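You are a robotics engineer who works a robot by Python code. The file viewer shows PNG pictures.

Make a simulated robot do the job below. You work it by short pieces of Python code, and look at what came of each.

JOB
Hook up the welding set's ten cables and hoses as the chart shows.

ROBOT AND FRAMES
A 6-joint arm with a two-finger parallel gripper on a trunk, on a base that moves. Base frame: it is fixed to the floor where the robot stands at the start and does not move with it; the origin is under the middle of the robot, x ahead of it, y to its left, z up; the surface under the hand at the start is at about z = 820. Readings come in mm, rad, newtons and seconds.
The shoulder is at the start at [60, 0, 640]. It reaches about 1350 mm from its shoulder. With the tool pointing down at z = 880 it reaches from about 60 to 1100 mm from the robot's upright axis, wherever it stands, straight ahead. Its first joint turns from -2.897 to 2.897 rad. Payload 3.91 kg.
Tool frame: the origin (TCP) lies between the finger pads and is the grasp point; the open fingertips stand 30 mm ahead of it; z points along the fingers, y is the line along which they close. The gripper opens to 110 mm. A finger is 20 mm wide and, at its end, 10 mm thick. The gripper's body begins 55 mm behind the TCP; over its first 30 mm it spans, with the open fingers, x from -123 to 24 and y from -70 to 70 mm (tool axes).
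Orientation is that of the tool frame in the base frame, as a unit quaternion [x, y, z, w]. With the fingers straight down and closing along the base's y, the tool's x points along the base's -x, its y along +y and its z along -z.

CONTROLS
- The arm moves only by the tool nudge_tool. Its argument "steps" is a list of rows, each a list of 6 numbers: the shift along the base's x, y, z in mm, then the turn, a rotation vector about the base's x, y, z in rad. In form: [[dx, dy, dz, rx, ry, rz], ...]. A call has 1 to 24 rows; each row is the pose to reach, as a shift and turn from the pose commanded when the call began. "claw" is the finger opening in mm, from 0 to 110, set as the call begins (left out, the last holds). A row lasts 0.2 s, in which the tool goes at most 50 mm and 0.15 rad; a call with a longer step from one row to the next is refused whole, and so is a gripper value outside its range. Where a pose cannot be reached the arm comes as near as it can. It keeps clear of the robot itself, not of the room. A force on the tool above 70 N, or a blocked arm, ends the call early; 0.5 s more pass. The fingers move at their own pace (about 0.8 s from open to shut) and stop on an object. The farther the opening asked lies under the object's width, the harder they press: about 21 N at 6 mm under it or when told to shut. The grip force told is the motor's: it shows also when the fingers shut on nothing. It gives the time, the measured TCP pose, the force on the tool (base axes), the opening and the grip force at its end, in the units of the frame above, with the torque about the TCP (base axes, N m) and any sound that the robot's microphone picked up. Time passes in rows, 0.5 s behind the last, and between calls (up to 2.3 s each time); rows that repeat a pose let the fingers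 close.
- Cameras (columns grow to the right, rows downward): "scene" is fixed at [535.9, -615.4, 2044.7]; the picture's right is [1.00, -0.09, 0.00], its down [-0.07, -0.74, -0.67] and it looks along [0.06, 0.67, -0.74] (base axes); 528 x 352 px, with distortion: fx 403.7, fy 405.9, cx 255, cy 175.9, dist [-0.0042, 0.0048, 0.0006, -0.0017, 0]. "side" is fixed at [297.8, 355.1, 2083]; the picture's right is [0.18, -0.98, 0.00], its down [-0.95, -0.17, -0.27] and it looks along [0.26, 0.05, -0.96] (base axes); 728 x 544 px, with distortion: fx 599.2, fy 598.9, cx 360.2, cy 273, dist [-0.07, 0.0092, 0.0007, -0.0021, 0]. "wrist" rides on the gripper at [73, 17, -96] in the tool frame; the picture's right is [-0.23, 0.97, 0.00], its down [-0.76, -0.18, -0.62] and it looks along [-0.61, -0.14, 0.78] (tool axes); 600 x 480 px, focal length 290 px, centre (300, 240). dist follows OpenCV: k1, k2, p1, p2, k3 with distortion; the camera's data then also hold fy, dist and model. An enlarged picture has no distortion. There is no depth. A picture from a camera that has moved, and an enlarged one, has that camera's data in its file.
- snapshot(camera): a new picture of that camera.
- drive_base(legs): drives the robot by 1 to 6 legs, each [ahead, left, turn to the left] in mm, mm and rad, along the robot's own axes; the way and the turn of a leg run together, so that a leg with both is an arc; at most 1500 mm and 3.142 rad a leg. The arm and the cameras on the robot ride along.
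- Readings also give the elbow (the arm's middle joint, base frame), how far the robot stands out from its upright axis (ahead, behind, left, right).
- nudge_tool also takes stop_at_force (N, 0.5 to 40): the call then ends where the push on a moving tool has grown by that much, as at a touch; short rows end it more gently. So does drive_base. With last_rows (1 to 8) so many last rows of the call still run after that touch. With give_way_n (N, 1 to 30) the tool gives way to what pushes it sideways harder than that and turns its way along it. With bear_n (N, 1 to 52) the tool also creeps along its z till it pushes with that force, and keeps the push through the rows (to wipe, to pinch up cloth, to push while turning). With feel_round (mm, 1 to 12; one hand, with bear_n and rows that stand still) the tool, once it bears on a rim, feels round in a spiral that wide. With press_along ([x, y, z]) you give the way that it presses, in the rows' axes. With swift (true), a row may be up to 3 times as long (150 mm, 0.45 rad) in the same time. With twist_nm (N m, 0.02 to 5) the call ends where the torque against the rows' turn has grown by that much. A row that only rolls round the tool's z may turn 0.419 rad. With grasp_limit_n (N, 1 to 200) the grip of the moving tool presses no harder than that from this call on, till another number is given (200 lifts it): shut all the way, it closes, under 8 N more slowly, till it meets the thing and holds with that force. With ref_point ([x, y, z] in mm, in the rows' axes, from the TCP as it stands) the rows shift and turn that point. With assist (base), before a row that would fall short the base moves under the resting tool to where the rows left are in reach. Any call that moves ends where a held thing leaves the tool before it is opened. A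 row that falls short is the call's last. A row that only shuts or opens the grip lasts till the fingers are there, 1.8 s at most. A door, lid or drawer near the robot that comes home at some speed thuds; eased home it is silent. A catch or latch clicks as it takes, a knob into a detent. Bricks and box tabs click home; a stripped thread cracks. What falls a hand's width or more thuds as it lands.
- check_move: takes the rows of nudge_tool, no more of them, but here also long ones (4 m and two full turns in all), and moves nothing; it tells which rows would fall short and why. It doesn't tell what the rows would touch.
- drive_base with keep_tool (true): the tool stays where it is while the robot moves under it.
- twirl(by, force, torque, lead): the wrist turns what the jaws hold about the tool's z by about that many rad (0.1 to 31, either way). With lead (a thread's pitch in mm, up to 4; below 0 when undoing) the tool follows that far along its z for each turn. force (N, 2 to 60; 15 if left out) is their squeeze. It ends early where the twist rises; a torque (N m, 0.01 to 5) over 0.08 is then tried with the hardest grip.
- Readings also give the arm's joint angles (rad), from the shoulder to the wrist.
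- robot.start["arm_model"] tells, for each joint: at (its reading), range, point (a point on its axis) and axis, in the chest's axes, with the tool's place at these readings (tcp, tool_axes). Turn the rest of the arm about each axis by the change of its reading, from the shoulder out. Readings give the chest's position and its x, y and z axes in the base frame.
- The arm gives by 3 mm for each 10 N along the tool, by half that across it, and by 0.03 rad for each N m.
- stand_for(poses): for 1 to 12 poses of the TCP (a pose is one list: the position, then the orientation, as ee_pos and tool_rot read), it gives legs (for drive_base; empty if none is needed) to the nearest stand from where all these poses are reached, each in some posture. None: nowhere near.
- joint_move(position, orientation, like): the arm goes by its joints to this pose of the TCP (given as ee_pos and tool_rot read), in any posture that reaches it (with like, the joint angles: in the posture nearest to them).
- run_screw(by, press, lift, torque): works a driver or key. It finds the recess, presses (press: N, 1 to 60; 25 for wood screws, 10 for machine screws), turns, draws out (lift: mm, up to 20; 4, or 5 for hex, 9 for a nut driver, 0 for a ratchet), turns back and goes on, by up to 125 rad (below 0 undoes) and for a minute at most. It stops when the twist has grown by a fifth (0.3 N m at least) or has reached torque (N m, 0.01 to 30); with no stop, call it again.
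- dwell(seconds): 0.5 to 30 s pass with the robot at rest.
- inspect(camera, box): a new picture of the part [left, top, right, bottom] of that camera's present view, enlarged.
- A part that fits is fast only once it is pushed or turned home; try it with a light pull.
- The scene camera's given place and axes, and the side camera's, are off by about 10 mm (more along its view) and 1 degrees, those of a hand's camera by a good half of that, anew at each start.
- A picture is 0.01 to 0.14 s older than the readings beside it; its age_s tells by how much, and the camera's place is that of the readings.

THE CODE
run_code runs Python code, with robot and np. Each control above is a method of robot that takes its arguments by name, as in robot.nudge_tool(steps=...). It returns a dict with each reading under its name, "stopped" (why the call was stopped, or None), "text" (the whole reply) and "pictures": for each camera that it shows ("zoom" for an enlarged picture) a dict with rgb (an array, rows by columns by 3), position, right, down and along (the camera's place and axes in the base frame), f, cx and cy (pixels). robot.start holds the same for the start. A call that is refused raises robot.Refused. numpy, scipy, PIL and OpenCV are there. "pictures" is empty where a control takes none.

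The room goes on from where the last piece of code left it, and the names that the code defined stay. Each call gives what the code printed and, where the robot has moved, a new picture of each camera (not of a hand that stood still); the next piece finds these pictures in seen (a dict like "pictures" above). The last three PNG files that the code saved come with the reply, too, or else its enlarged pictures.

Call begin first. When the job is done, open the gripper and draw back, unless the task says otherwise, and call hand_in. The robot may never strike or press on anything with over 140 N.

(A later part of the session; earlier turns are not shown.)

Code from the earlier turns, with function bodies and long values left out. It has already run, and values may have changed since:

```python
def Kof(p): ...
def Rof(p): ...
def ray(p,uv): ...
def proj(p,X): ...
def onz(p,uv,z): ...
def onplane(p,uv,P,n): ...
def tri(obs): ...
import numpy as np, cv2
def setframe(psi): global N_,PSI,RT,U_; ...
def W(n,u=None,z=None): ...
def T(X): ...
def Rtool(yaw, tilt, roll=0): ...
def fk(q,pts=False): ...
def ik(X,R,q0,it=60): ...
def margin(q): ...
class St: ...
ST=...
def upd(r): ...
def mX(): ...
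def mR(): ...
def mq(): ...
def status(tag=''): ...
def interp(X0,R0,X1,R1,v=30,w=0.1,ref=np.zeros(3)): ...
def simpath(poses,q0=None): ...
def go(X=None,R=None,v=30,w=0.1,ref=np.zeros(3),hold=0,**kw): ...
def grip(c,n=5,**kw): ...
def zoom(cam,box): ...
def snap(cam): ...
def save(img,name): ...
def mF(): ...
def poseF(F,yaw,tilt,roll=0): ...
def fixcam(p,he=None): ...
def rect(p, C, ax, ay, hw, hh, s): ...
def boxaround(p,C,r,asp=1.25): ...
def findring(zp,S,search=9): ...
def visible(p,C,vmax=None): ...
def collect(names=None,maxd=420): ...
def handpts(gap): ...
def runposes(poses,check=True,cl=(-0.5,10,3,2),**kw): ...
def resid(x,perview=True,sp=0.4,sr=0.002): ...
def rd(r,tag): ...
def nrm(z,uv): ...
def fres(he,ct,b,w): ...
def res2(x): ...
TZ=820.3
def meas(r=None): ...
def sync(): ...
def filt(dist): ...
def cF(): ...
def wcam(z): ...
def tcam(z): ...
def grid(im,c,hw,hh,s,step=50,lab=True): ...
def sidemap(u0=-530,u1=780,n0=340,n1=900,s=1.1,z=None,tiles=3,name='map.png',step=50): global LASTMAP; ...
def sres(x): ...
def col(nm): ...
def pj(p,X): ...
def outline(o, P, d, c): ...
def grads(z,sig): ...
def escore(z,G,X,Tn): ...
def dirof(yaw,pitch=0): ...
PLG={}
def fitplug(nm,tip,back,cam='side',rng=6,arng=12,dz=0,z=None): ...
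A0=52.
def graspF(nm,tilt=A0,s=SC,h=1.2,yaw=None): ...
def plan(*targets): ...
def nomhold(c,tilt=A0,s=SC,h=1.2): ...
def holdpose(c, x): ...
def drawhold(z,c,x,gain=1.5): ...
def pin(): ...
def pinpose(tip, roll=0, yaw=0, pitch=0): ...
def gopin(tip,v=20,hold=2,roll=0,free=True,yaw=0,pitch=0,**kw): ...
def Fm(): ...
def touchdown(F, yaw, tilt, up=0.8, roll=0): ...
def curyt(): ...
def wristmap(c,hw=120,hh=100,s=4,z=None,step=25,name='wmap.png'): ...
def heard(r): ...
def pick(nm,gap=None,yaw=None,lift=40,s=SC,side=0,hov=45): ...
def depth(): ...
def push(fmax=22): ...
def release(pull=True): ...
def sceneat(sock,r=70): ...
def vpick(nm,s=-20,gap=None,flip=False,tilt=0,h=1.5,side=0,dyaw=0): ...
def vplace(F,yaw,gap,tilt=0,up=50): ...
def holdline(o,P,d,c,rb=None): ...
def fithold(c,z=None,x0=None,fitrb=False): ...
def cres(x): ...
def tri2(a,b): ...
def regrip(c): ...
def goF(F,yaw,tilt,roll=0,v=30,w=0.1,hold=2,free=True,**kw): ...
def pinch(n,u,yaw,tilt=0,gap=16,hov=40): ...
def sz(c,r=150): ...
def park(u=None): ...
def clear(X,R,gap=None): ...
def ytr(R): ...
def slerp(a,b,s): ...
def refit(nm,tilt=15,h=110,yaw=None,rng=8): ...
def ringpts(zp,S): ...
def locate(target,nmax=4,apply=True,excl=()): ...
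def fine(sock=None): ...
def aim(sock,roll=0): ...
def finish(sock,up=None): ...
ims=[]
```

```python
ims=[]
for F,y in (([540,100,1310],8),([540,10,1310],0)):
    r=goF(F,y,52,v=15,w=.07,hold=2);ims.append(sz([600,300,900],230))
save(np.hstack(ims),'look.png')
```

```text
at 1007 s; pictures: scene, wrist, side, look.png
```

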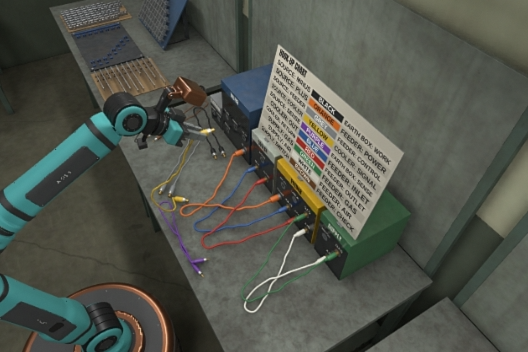

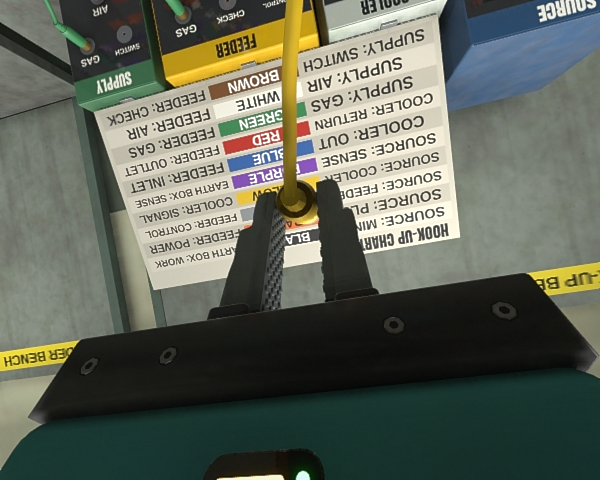

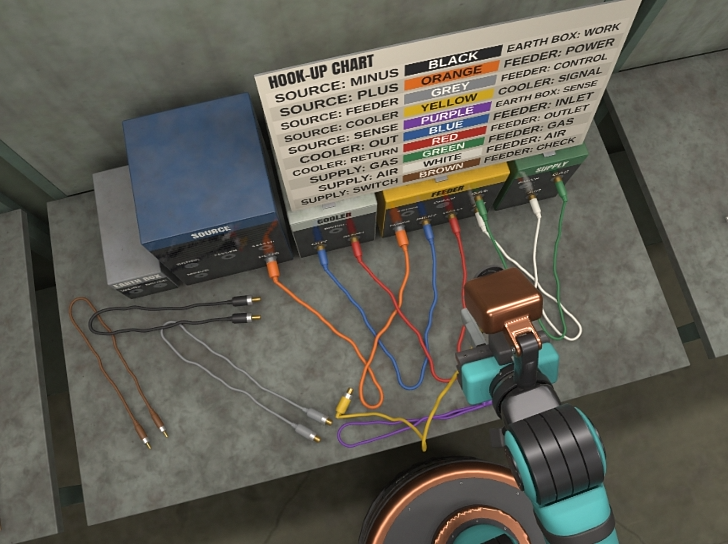

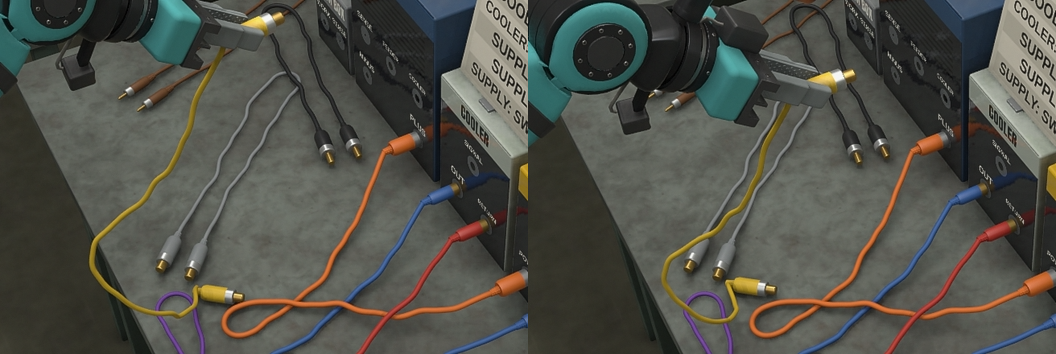

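```python
ims=[]
for F,y in (([590,10,1220],0),([650,30,1110],0),([700,80,1020],0),([750,146,965],0)):
    r=goF(F,y,52,v=14,w=.07,hold=2);ims.append(sz([540,150,880],230))
save(np.vstack([np.hstack(ims[:2]),np.hstack(ims[2:])]),'look.png')
save(fithold('yellow',x0=ST.hold),'hold.png')
```

```text
hold yellow [-0.2   0.11  0.16  0.11  0.  ] rb 8.40 score 0.77
at 1018 s; pictures: scene, wrist, side, look.png, hold.png
```

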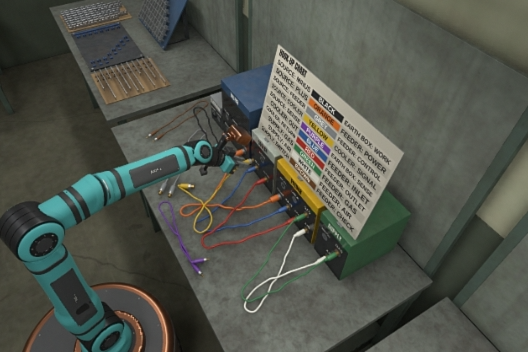

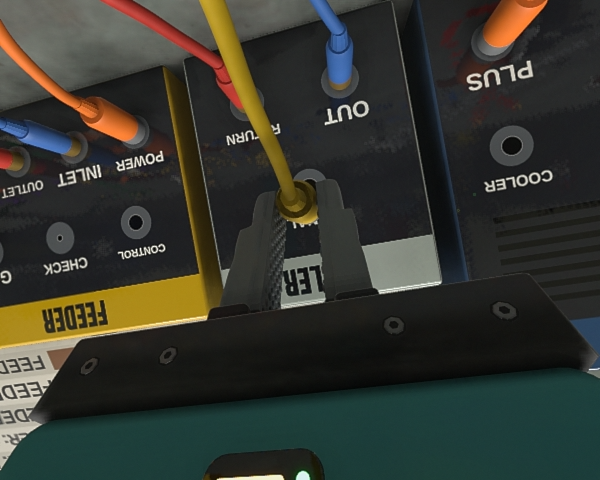

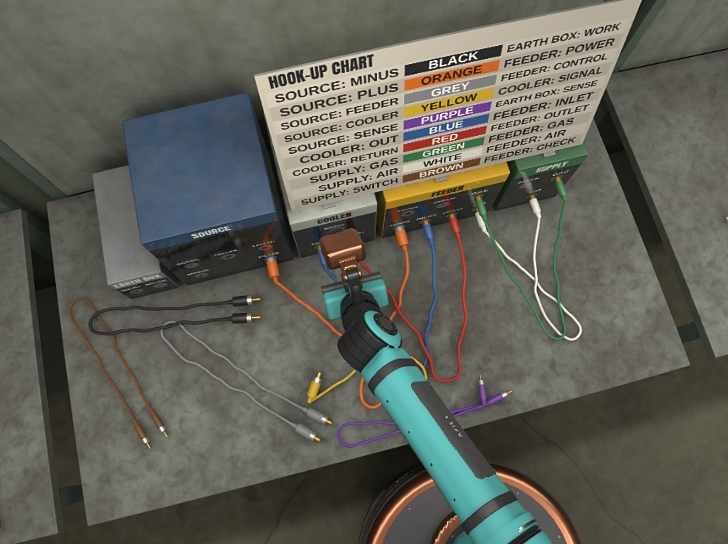

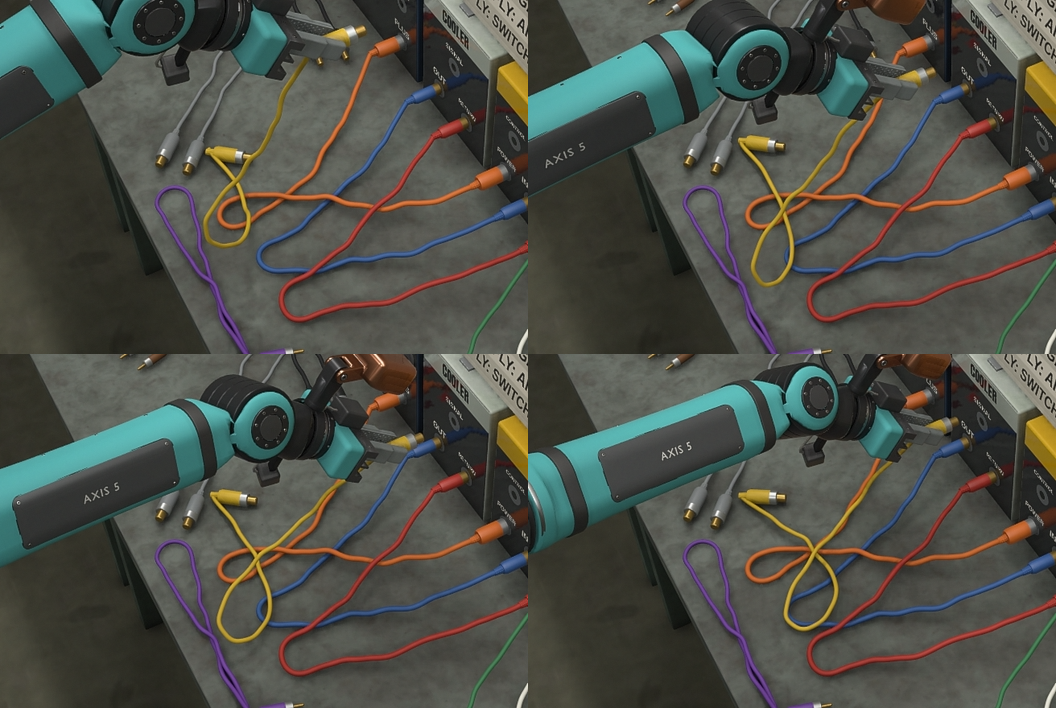

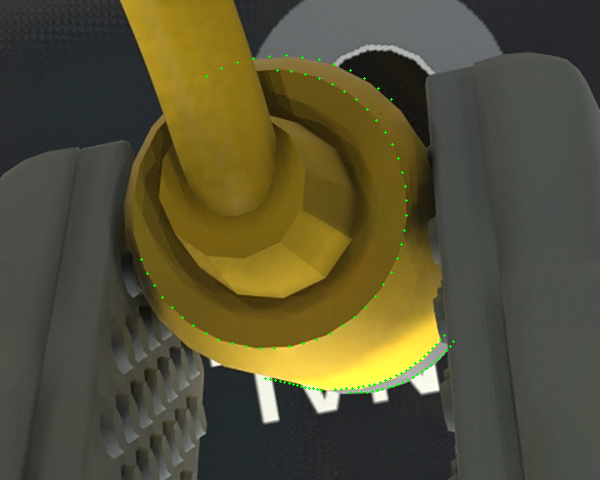

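```python
ok=finish('cSIGNAL');print(ok)
```

```text
hold yellow [-0.2   0.11  0.16  0.12  0.  ] rb 8.39 score 0.77
hold yellow [-0.2   0.21  0.13  0.06  0.  ] rb 8.40 score 0.82
locate [ 0.31 -0.72  0.28  1.74] {'cSIGNAL': (26, 42), 'cRETURN': (50, 52), 'cOUT': (87, 93), 'sCOOLER': (116, 120)}
pin [-4.64 -0.77  0.32]
locate [ 0.57 -0.35  0.23  5.6 ] {'cSIGNAL': (26, 44), 'cRETURN': (46, 51), 'cOUT': (89, 94), 'sCOOLER': (77, 120)}
pin [-3.43 -0.5   0.3 ]
locate [-0.4   0.21  0.52  5.68] {'cSIGNAL': (24, 43), 'cRETURN': (38, 53), 'cOUT': (87, 95), 'sCOOLER': (78, 120)}
pin [-4.4   0.11  0.58]
locate [ 0.4  -0.37 -0.24  5.47] {'cSIGNAL': (26, 44), 'cRETURN': (44, 53), 'cOUT': (86, 92), 'sCOOLER': (75, 120)}
pin [-3.6  -0.35 -0.12]
first [ 3.   0.3 -1.1] [-5.2 -0.2  0.1] None
  cmd 9.0 [ 4.5  0.4 -1.1] [-8.6 -1.2  1.2] 0.09 []
  cmd 11.0 [6.1 0.5 1. ] [-11.9   0.5   1.3] 0.13 []
  cmd 13.0 [ 8.9  0.6 -1.1] [-10.7  -0.4   1.3] 0.14 []
  cmd 15.0 [10.5 -0.2  0. ] [-11.2  -1.2   0.3] 0.18 ['heard: snap']
  cmd 17.0 [10.6 -0.1  0.3] [-18.5  -0.7  -0.7] 0.25 []
snap True
pull 1 [10.2  0.  -0.1] [4.5 0.8 2. ] []
released t 1034.8 T [768.5 146.3 992.2] err [ 0.5  0.9 -0.8] [-0.12  0.05 -0.1 ] F [0.5 0.3 0.8] M [-0.03  0.01 -0.03] gap 31.7 0.0 q [-0.73 -0.02  1.87 -0.56  0.46  0.7 ] 
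True
at 1036 s; pictures: scene, wrist, side, hold.png, look.png
```

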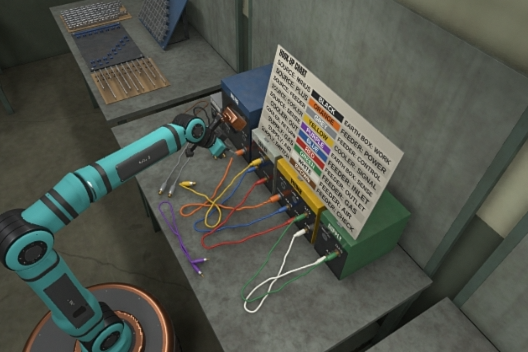

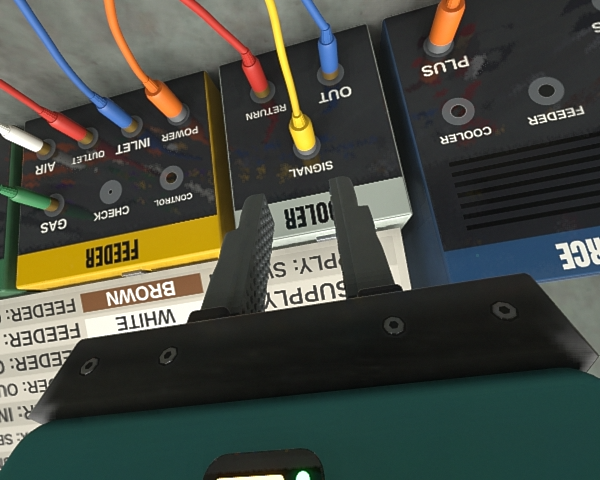

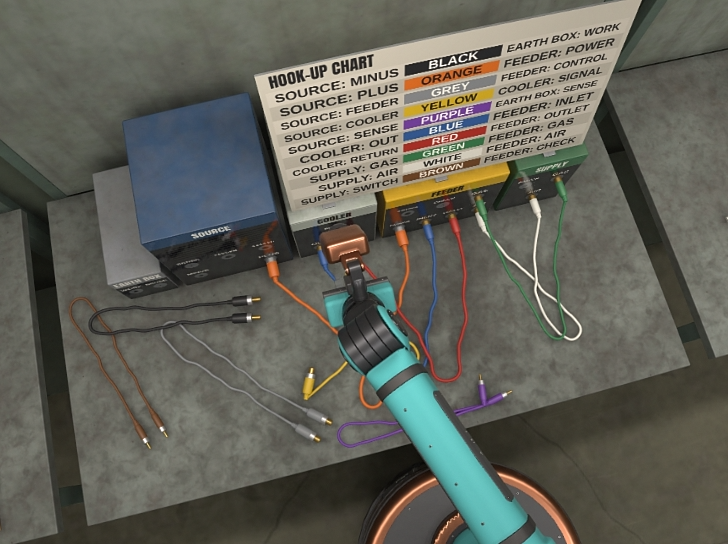

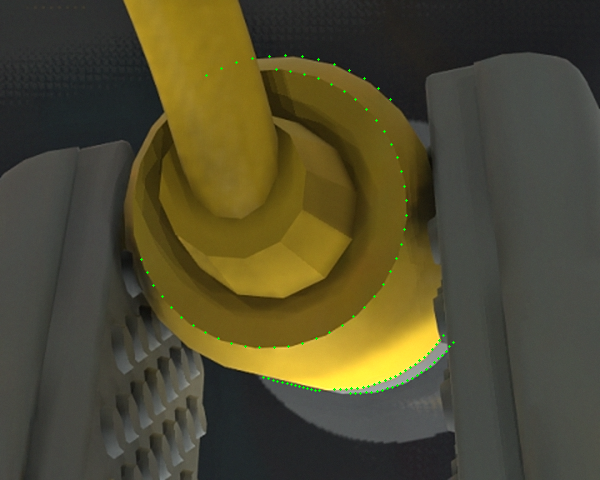

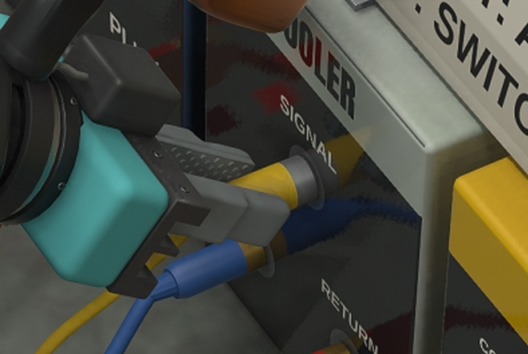

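```python
m=sidemap(150,450,380,700,s=2.5,tiles=1,step=25)
a=fitplug('yellow2',(583,266),(522,280),rng=12,arng=16)
b=refit('yellow2');save(np.hstack([a,b]),'fit.png')
g=PLG['yellow2'];F=graspF('yellow2');X,R=poseF(F,g['yaw'],A0);P,nf=handpts(30);Q=T(X+P@R.T)
print(Q[nf:][Q[nf:,2]<TZ+45].round())
plan((F+[0,0,45],g['yaw'],A0),(F,g['yaw'],A0))
```

```text
yellow2 [571.6 265.  830.3] -24.6 0.74
yellow2 [572.1 264.9 830.3] -25.0 0.72
[[448. 246. 863.]
 [416. 340. 842.]
 [397. 349. 843.]
 [507. 372. 863.]
 [429. 367. 842.]
 [410. 376. 843.]]
[551. 275. 874.] [-25.  52.] margin 0.42 dq 0.12 [-1.28 -0.09  2.14 -1.04  1.07  1.82] minJ6 1.06 [ 46.  67. 248. 173.]
[551. 275. 829.] [-25.  52.] margin 0.37 dq 0.05 [-1.28 -0.05  2.2  -1.09  1.02  1.91] minJ6 1.02 [  1.  22. 256. 244.]
at 1038 s; pictures: scene, wrist, side, map.png, fit.png
```

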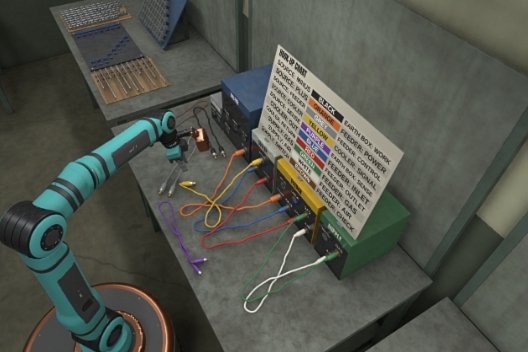

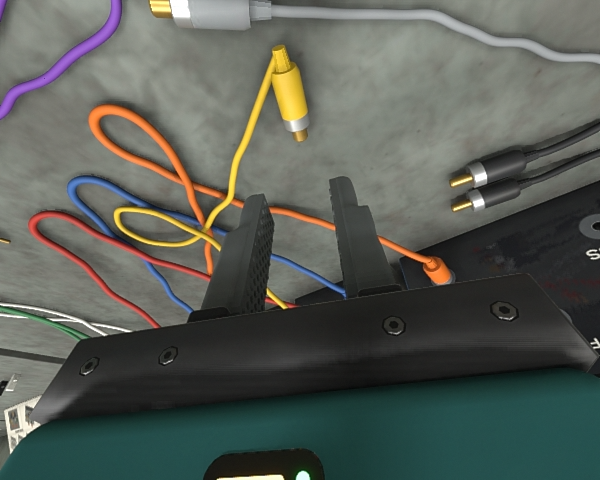

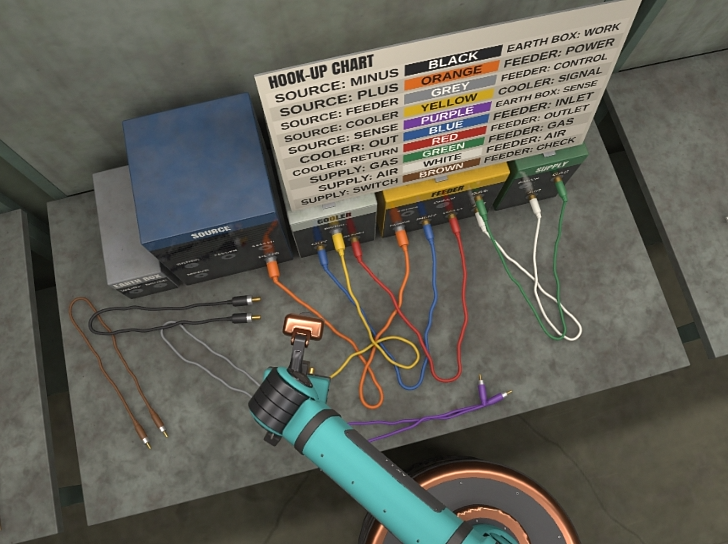

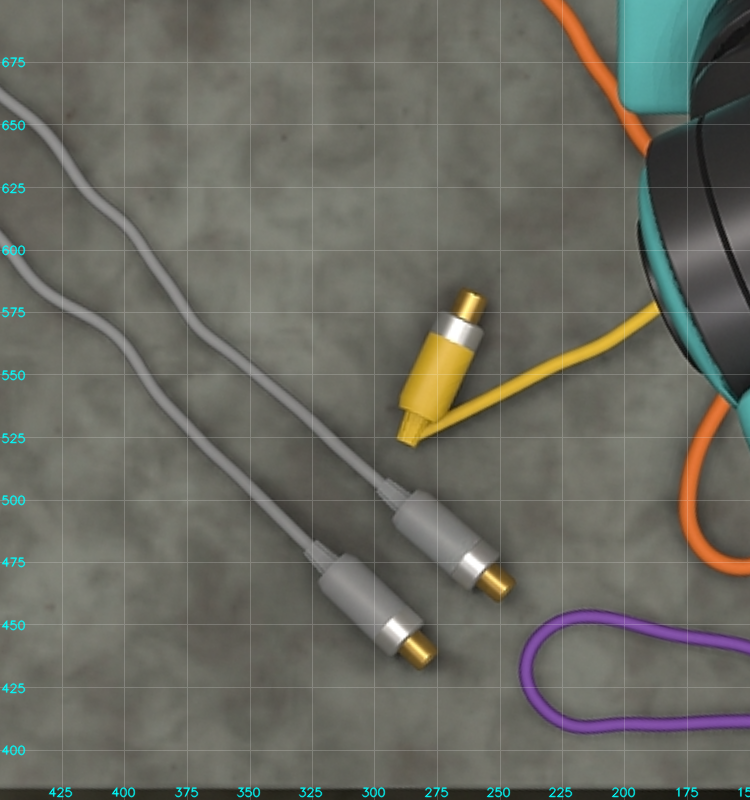

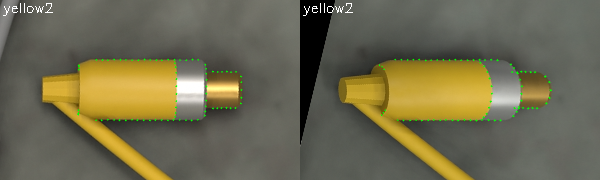

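```python
y=vpick('yellow2',s=-11,gap=27,tilt=0)
if y is not False:
    goF(cF()+[0,0,14],y,0,v=8,hold=0)
    goF([620,290,TZ+16],-10,0,v=12,hold=0)
    goF([672,302,TZ+16],0,0,v=12,hold=0)
    vplace([672,302],0,30,tilt=0,up=60)
    goF([640,300,930],0,20,v=25,hold=3)
    wristmap((650,290),90,80,4)
```

```text
gripped t 1043.2 T [562.5 269.7 851.8] err [0.3 0.1 0. ] [ 0.15  0.06 -0.3 ] F [0.1 0.1 0.1] M [ 0.03 -0.01  0.02] gap 18.8 20.9 q [-0.95  0.03  1.95  0.    1.16  0.97]
at 1052 s; pictures: scene, wrist, side, wmap.png
```

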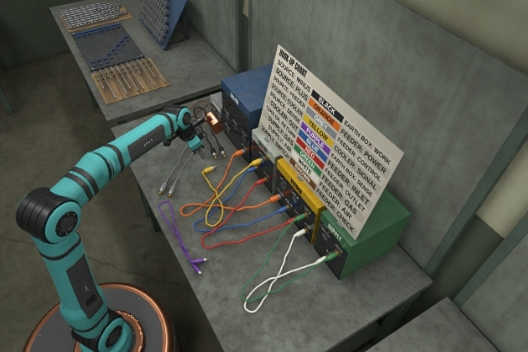

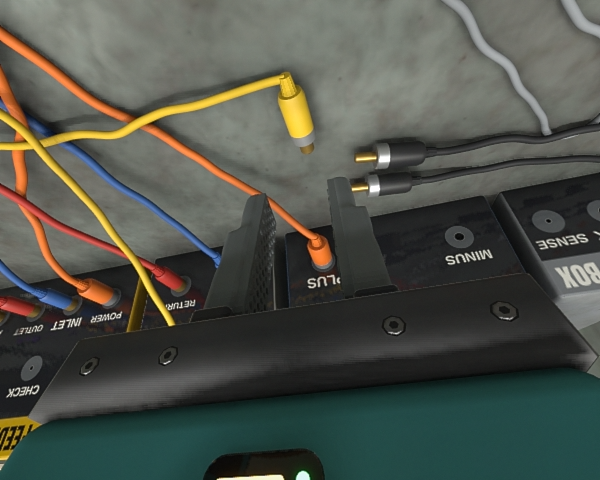

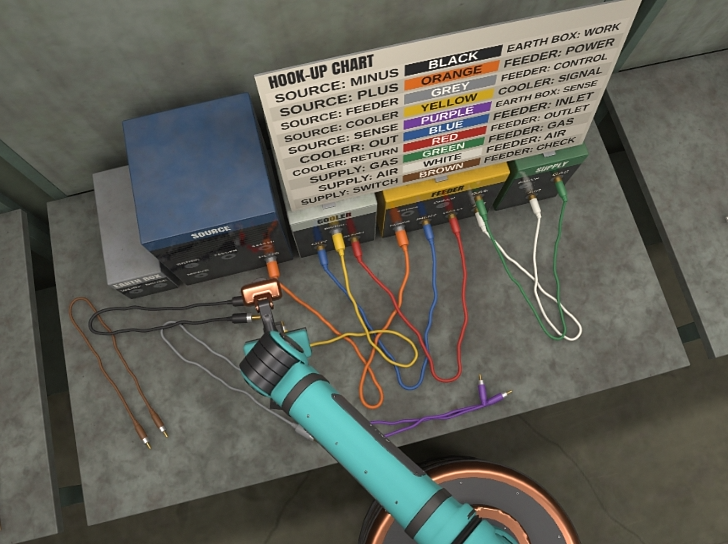

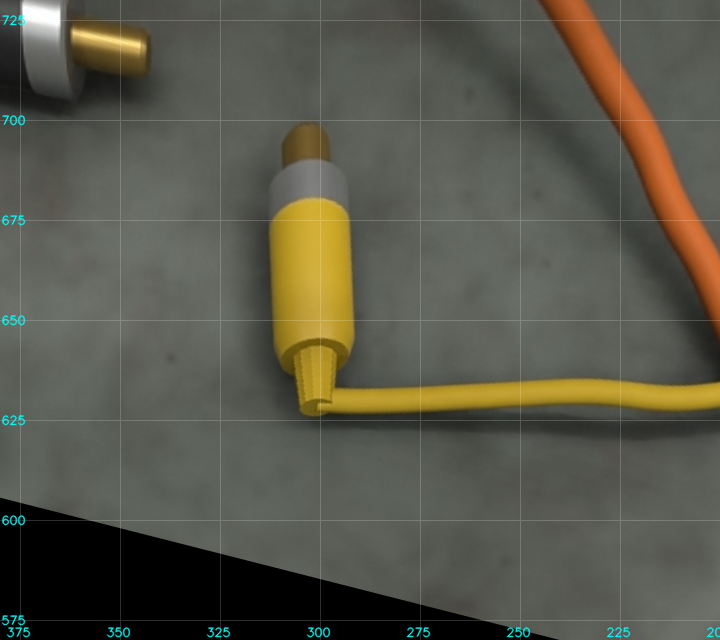

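```python
a=fitplug('yellow2',(695,303),(630,301),cam='wrist',rng=6,arng=8)
b=pick('yellow2',gap=31,lift=25)
if b is not None:
    save(b,'hold.png')
    if abs(ST.hold[1])<2:
        goF([680,300,930],0,A0,v=20,hold=0)
        goF([750,291,965],0,A0,v=20,hold=2);status()
        save(sz([640,200,880],230),'look.png')
```

```text
yellow2 [680.7 303.3 830.3] 2.4 0.69
touch True corner height -0.3 [ 0.3 -0.6  0.3]
gripped t 1059.2 T [635.8 299.2 847.1] err [ 0.4 -1.5 -0.3] [0.15 0.23 0.05] F [-1.  -0.5  0.6] M [0.   0.   0.02] gap 18.2 20.8 q [-1.07 -0.01  2.16 -1.22  0.5   1.58] 
hold yellow [-0.46  0.04  0.05 -0.09  0.  ] rb 8.47 score 0.81
 t 1063.3 T [725.6 291.1 984.2] err [-0.3  0.   0.3] [0.06 0.03 0.06] F [ 0.   0.3 -0.4] M [-0.01  0.03  0.  ] gap 18.2 21.0 q [-0.98  0.02  1.85 -0.82  0.6   1.09]
at 1063 s; pictures: scene, wrist, side, hold.png, look.png
```

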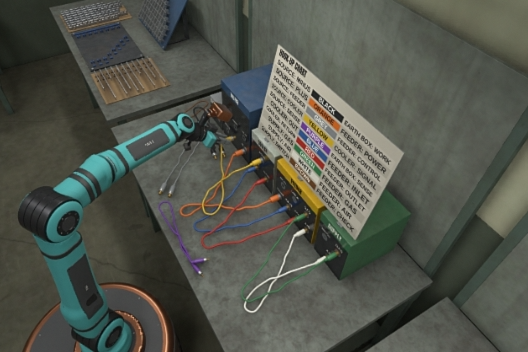

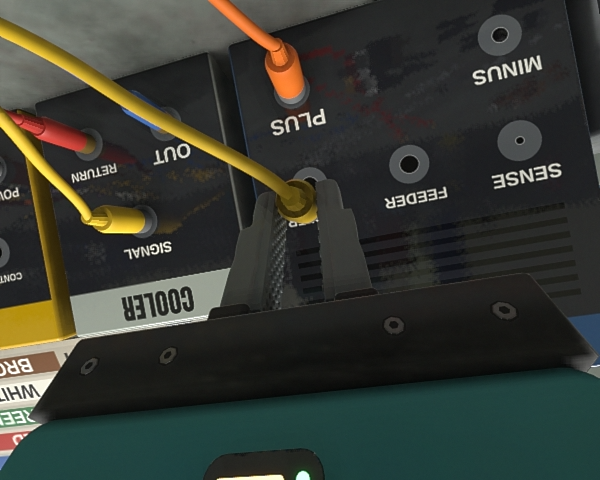

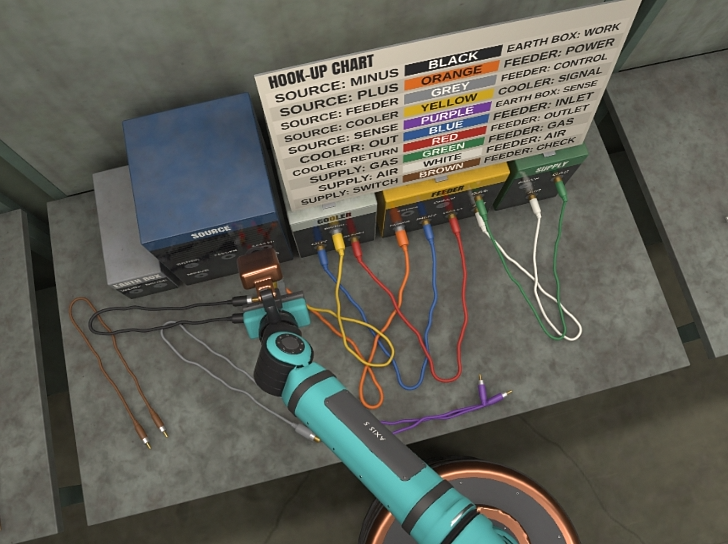

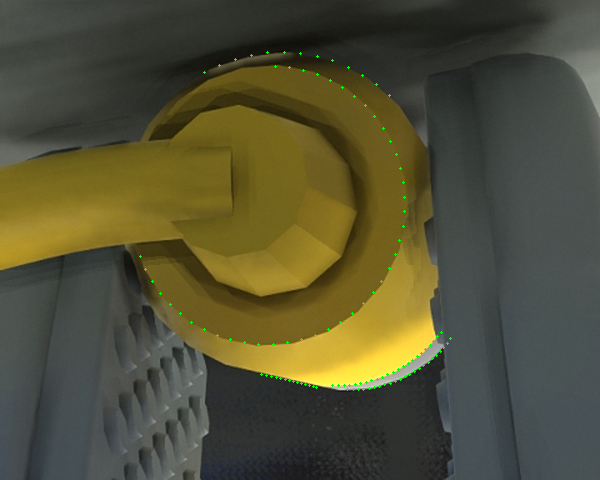

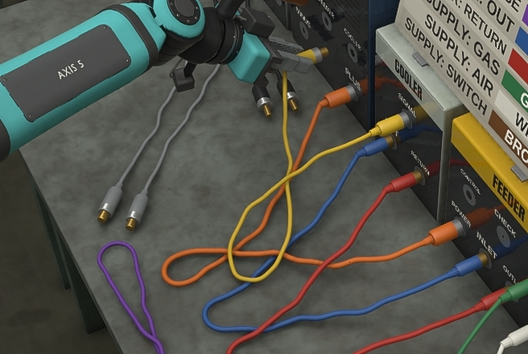

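```python
ok=finish('sCOOLER');print(ok)
```

```text
hold yellow [-0.48 -0.15  0.11  0.02  0.  ] rb 8.45 score 0.80
hold yellow [-0.46  0.02  0.08 -0.11  0.  ] rb 8.45 score 0.83
locate [ 0.6  -0.98  0.69  1.92] {'sCOOLER': (24, 38), 'sFEEDER': (109, 120), 'sPLUS': (65, 86), 'cOUT': (62, 73)}
pin [-4.1  -1.13  0.76]
locate [-0.53  0.45 -0.24  3.18] {'sCOOLER': (24, 40), 'sFEEDER': (100, 120), 'sPLUS': (50, 83), 'cOUT': (59, 74)}
pin [-4.53  0.23 -0.09]
first [ 3.3  0.7 -0.3] [-4.9 -0.7 -0. ] None
  cmd 9.0 [ 6.8  1.4 -1.1] [-9.2 -0.5  0.3] 0.11 []
  cmd 11.0 [ 6.4  0.3 -0.8] [-12.5  -0.1  -1.9] 0.35 []
  cmd 13.0 [10.8  0.6 -0.4] [-10.1  -0.2  -2.8] 0.29 ['heard: snap']
  cmd 15.0 [12.1  1.2 -1.6] [-12.   -0.1  -2.3] 0.31 []
  cmd 17.0 [12.2  1.  -1.6] [-16.7   0.   -2.4] 0.3 []
snap True
pull 2 [11.2  1.3 -0.8] [ 4.6  1.3 -0.6] []
released t 1079.7 T [766.2 291.2 993.3] err [-1.2  0.3  0.1] [-0.13 -0.07  0.15] F [-0.4 -0.2 -0.4] M [ 0.04 -0.01  0.  ] gap 32.3 0.0 q [-0.94  0.08  1.77 -0.77  0.6   1.01] 
True
at 1081 s; pictures: scene, wrist, side, hold.png, look.png
```

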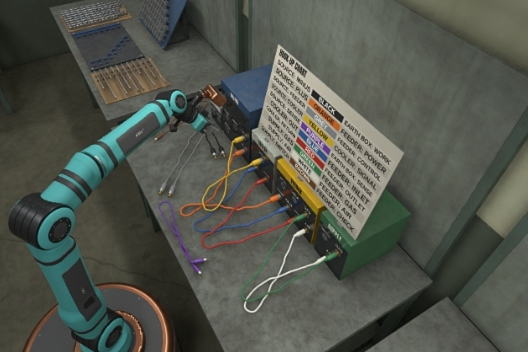

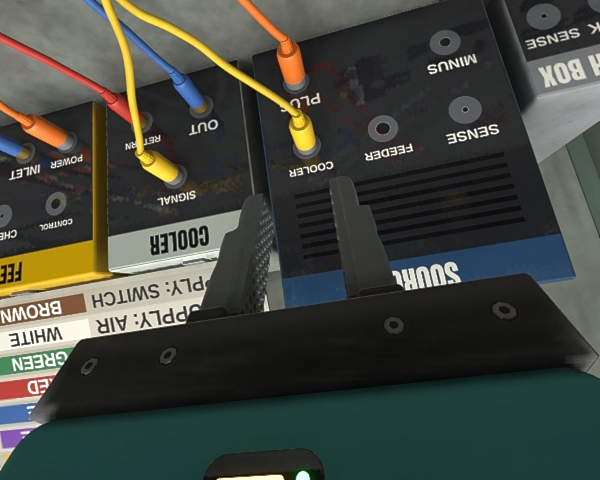

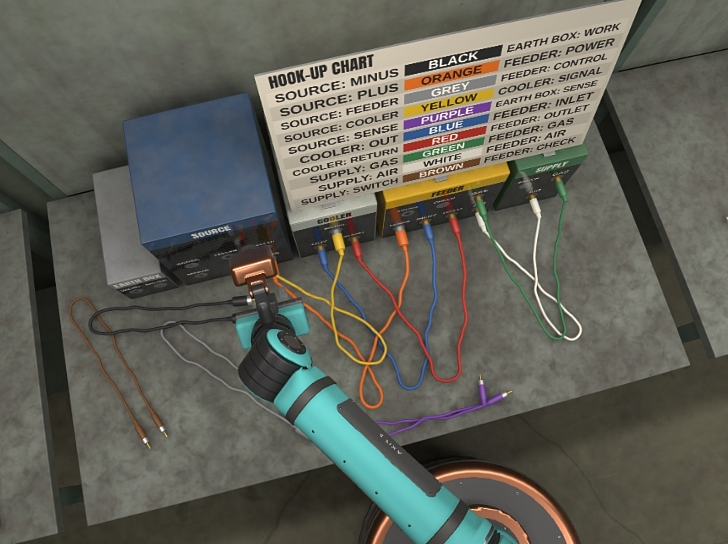

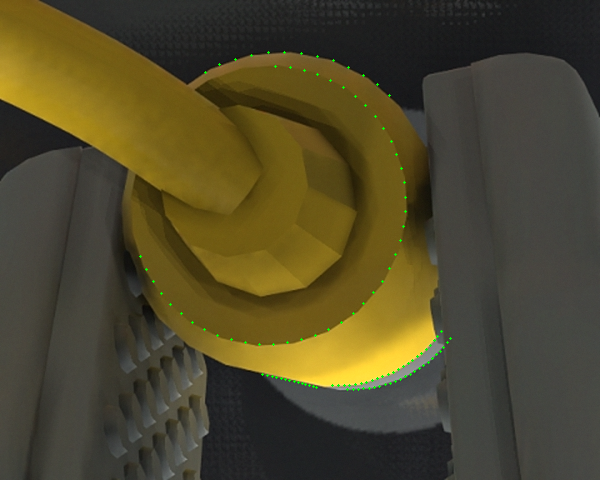

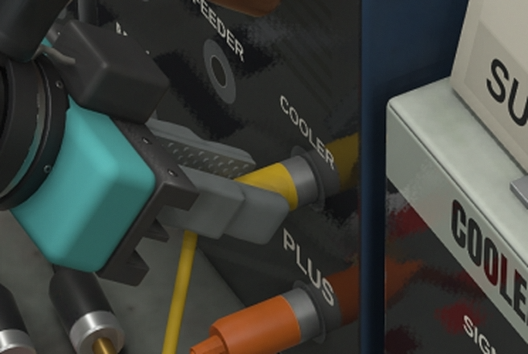

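```python
goF([620,330,1040],20,25,v=35,hold=0)
goF([480,270,940],45,5,v=30,hold=3)
a=fitplug('grey2',(463,247),(503,293),cam='wrist',rng=8,arng=12)
b=fitplug('grey1',(437,278),(478,322),cam='wrist',rng=8,arng=12)
save(np.hstack([a,b]),'fit.png')
plan(([485,271,870],49,0),([485,271,824],49,0),([520,265,840],90,0),([560,260,840],135,0))
plan(([550,270,900],-45,20),([550,270,875],-45,A0),([550,270,829],-45,A0))
```

```text
grey2 [469.6 254.4 830.3] -130.7 0.56
grey1 [443.  285.2 830.3] -134.0 0.6
[485 271 870] [49  0] margin 0.58 dq 0.02 [-1.02 -0.1   1.99  0.    1.25 -0.25] minJ6 1.25 [ 50. 125. 308. 229.]
[485 271 824] [49  0] margin 0.51 dq 0.04 [-1.02 -0.07  2.05  0.    1.16 -0.25] minJ6 1.16 [  4.  79. 308. 229.]
[520 265 840] [90  0] margin 0.52 dq 0.10 [-0.98 -0.04  1.99  0.    1.19 -1.01] minJ6 1.17 [  6.  81. 272. 232.]
[560 260 840] [135   0] margin 0.58 dq 0.10 [-0.94  0.01  1.93  0.    1.2  -1.84] minJ6 1.19 [ 20.  95. 234. 197.]
[550 270 900] [-45  20] margin 0.63 dq 0.11 [-1.1  -0.04  1.9  -0.37  1.26  1.57] minJ6 1.19 [ 76. 151. 249. 185.]
[550 270 875] [-45.  52.] margin 0.53 dq 0.10 [-1.29  0.01  2.04 -0.94  1.34  2.  ] minJ6 1.26 [ 47.  68. 249. 193.]
[550 270 829] [-45.  52.] margin 0.47 dq 0.04 [-1.29  0.05  2.09 -0.96  1.29  2.08] minJ6 1.29 [  1.  22. 251. 237.]
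at 1085 s; pictures: scene, wrist, side, fit.png
```

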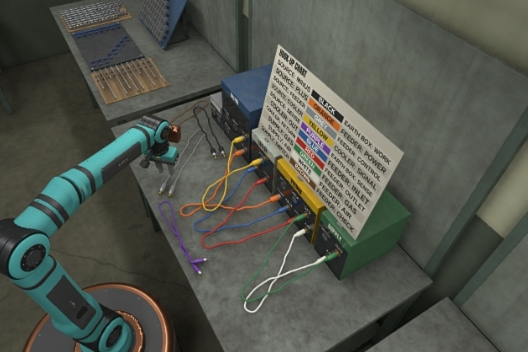

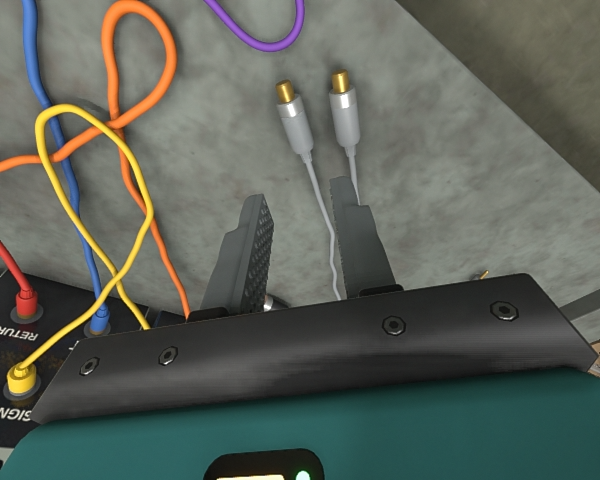

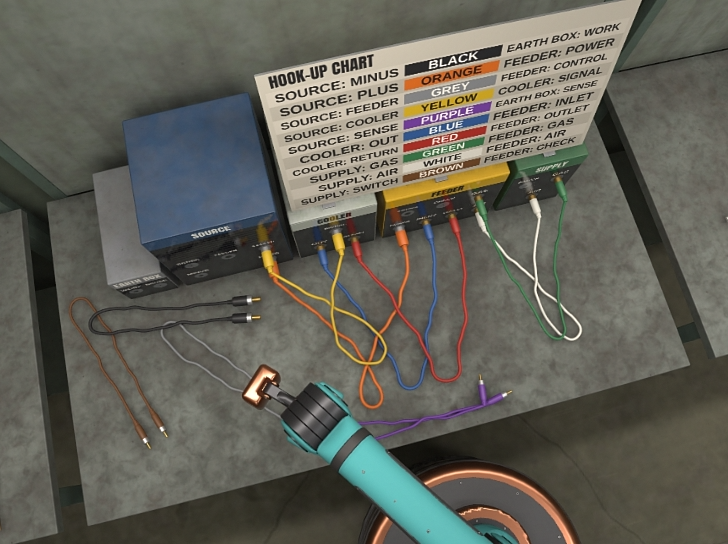

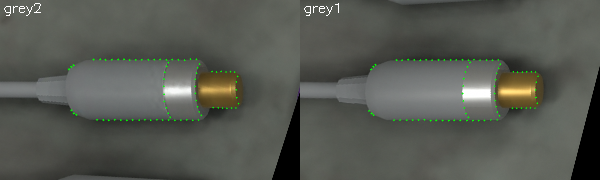

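```python
y=vpick('grey2',s=-20,gap=29,flip=True)
if y is not False:
    goF(cF()+[0,0,14],y,0,v=8,hold=0)
    goF([520,255,TZ+16],90,0,v=12,hold=0)
    goF([558,243,TZ+16],135,0,v=12,hold=0)
    vplace([558,243],135,30,tilt=0,up=70)
    goF([540,255,940],45,5,v=25,w=.13,hold=0)
    goF([550,250,930],-45,15,v=25,w=.13,hold=3)
    wristmap((540,260),90,80,4)
    save(fitplug('grey2',(580,220),(535,265),cam='wrist',rng=10,arng=16),'fit.png')
```

```text
gripped t 1089.5 T [482.  270.4 851.4] err [-0.7  0.8 -0.4] [-0.    0.   -0.15] F [ 0.5 -1.   1.1] M [ 0.   -0.02  0.02] gap 19.1 21.3 q [-1.03 -0.08  2.06  0.    1.16 -0.25] 
grey2 [556.5 215.7 830.3] -75.7 0.14
at 1106 s; pictures: scene, wrist, side, wmap.png, fit.png
```

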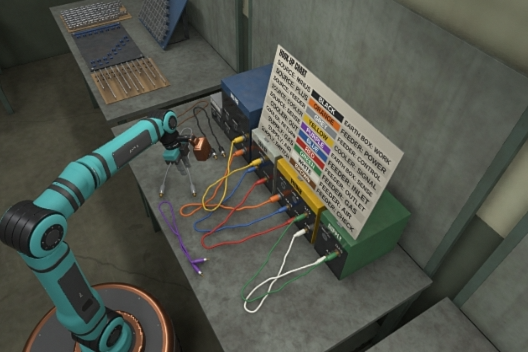

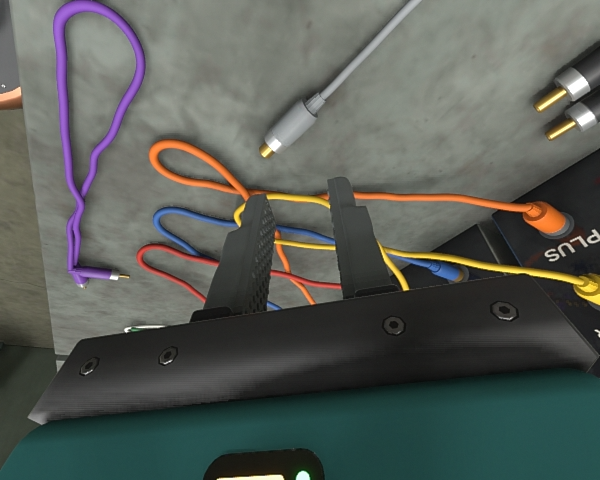

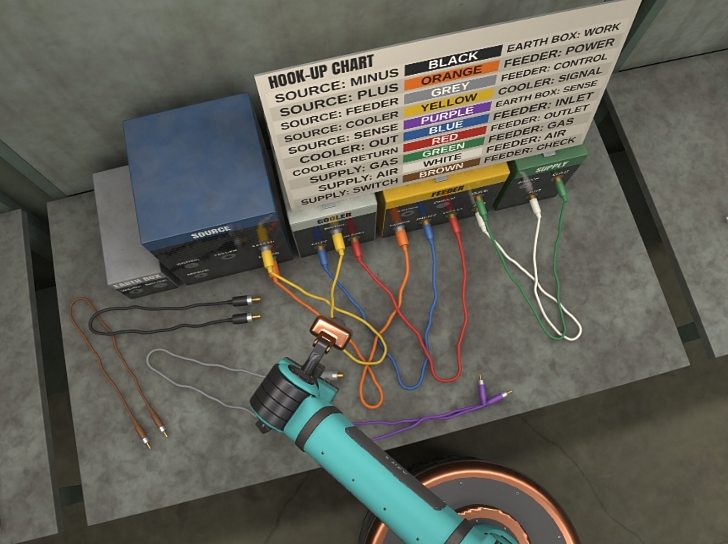

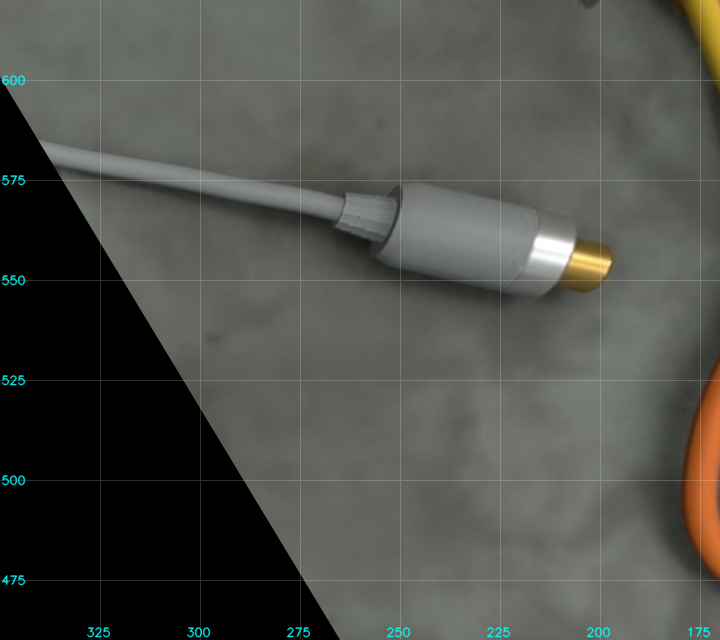

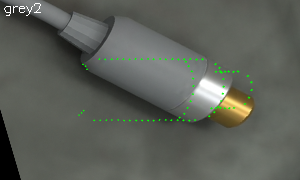

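```python
goF([500,200,1020],-30,15,v=30,hold=0)
goF([420,-150,1080],-20,10,v=45,hold=1)
m=sidemap(80,780,370,900,s=1.8,tiles=2,step=50)
```

```text
at 1110 s; pictures: scene, wrist, side, map.png
```

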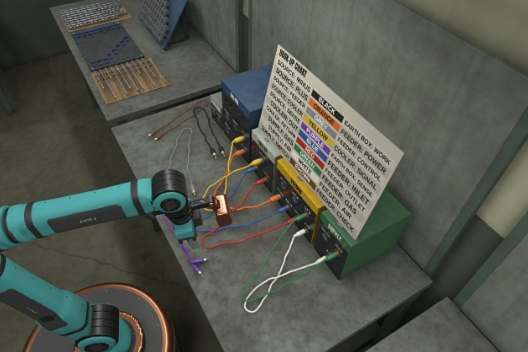

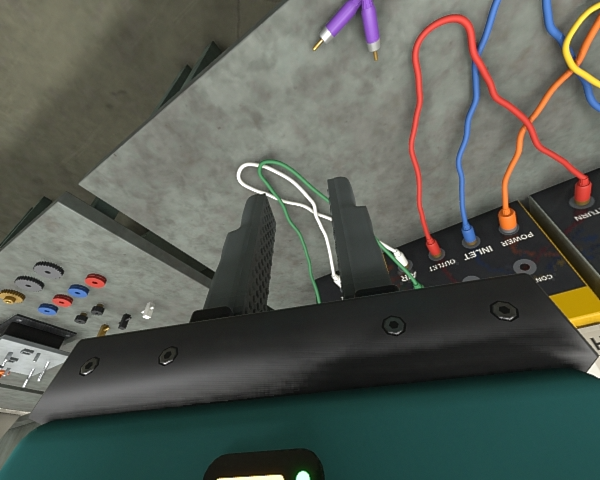

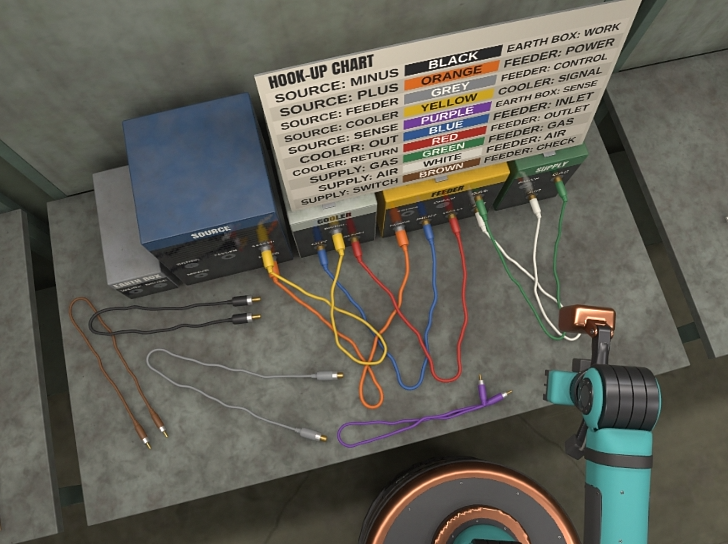

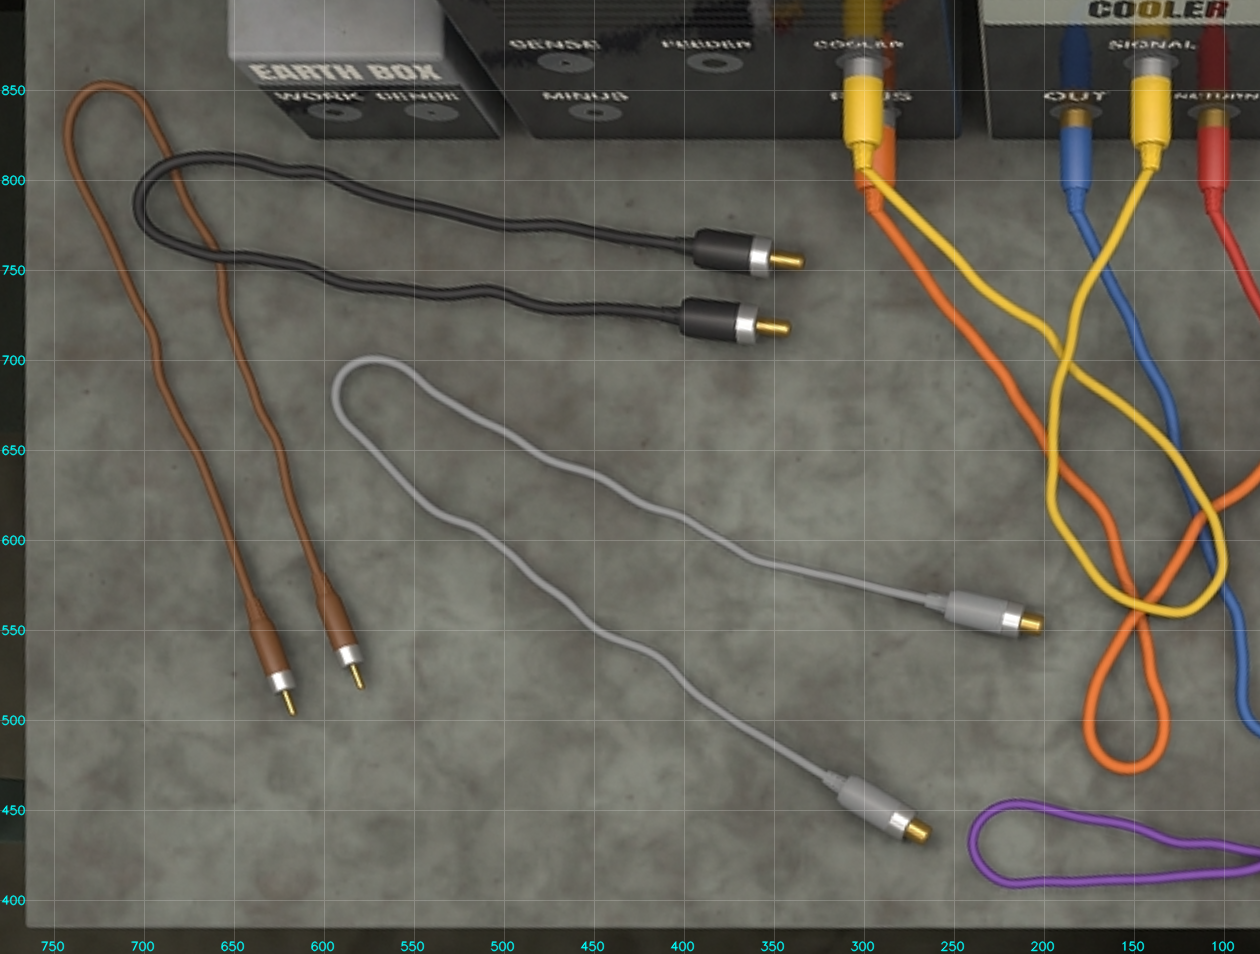

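```python
for y in(-60,-75,-90,-101):
    print(y);plan(([520,240,950],y/2,15),([561,232,900],y,30),([561,232,829],y,A0))
```

```text
-60
[520 240 950] [-30.  15.] margin 0.51 dq 0.09 [-1.04 -0.14  1.9  -0.25  1.28  1.2 ] minJ6 1.28 [127. 206. 283. 201.]
[561 232 900] [-60  30] margin 0.64 dq 0.11 [-1.1  -0.01  1.9  -0.53  1.37  1.86] minJ6 1.28 [ 75. 141. 237. 197.]
[561 232 829] [-60.  52.] margin 0.52 dq 0.09 [-1.21  0.09  2.04 -0.88  1.42  2.17] minJ6 1.37 [  1.  22. 237. 203.]
-75
[520 240 950] [-38.  15.] margin 0.51 dq 0.10 [-1.05 -0.13  1.89 -0.26  1.32  1.34] minJ6 1.32 [127. 206. 281. 204.]
[561 232 900] [-75  30] margin 0.52 dq 0.10 [-1.08  0.04  1.85 -0.48  1.49  2.07] minJ6 1.33 [ 75. 141. 235. 201.]
[561 232 829] [-75.  52.] margin 0.43 dq 0.08 [-1.18  0.16  1.95 -0.76  1.57  2.29] minJ6 1.50 [  1.  22. 236. 203.]
-90
[520 240 950] [-45.  15.] margin 0.51 dq 0.11 [-1.05 -0.12  1.88 -0.27  1.35  1.47] minJ6 1.35 [127. 206. 279. 209.]
[561 232 900] [-90  30] margin 0.42 dq 0.10 [-1.06  0.08  1.8  -0.41  1.59  2.27] minJ6 1.37 [ 75. 141. 232. 193.]
[561 232 829] [-90.  52.] margin 0.30 dq 0.06 [-1.14  0.22  1.87 -0.64  1.71  2.42] minJ6 1.62 [  1.  22. 232. 193.]
-101
[520 240 950] [-50.  15.] margin 0.51 dq 0.12 [-1.05 -0.11  1.87 -0.27  1.37  1.56] minJ6 1.37 [127. 206. 278. 213.]
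[561 232 900] [-101   30] margin 0.35 dq 0.09 [-1.04  0.11  1.77 -0.36  1.65  2.42] minJ6 1.40 [ 75. 141. 227. 178.]
[561 232 829] [-101.   52.] margin 0.21 dq 0.05 [-1.1   0.26  1.82 -0.55  1.8   2.53] minJ6 1.69 [  1.  22. 226. 160.]
at 1110 s; pictures: none, as the robot has not moved
```

```python
a=fitplug('grey2',(553,200),(565,262),rng=6,arng=12)
goF([520,240,960],-50,15,v=35,hold=0)
b=refit('grey2',tilt=25);save(np.hstack([a,b]),'fit.png')
c=pick('grey2',gap=32,lift=20)
if c is not None: save(fithold('grey',x0=ST.hold,fitrb=True),'hold.png')
plan(([560,250,950],-75,A0),([550,280,1100],-40,A0),([540,300,1300],-10,A0),([560,330,1450],0,75),([560,330,1520],0,85))
```

```text
grey2 [554.6 212.4 830.3] -103.1 0.6
grey2 [555.7 213.7 830.3] -103.0 0.55
touch True corner height -0.4 [ 1.6 -1.6  1.3]
gripped t 1122.8 T [565.  260.1 847.3] err [ 0.1  1.7 -0. ] [ 0.05  0.14 -0.07] F [-0.1  0.4  0.9] M [-0.   -0.01 -0.01] gap 18.6 20.7 q [-1.1   0.26  1.81 -0.52  1.82  2.55] 
hold grey [-0.2  -0.08  0.13  0.1   0.  ] rb 8.43 score 0.64
hold grey [-0.14 -0.01  0.16  0.09  0.  ] rb 8.42 score 0.63
[560 250 950] [-75.  52.] margin 0.17 dq 0.08 [-1.2   0.11  1.78 -0.77  1.75  2.15] minJ6 1.75 [ 41.  62. 235. 174.]
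[ 550  280 1100] [-40.  52.] margin 0.28 dq 0.08 [-1.3  -0.07  1.71 -0.91  1.53  1.62] minJ6 1.53 [143. 164. 245. 217.]
[ 540  300 1300] [-10.  52.] margin 0.50 dq 0.08 [-1.29 -0.14  1.4  -0.77  1.38  0.99] minJ6 1.38 [297. 318. 289. 271.]
[ 560  330 1450] [ 0 75] margin 0.66 dq 0.05 [-1.33 -0.12  1.24 -1.    1.13  0.9 ] minJ6 1.13 [496. 506. 291. 301.]
[ 560  330 1520] [ 0 85] margin 0.90 dq 0.05 [-1.34 -0.09  1.16 -1.13  1.06  0.92] minJ6 1.06 [643. 589. 292. 344.]
at 1124 s; pictures: scene, wrist, side, fit.png, hold.png
```

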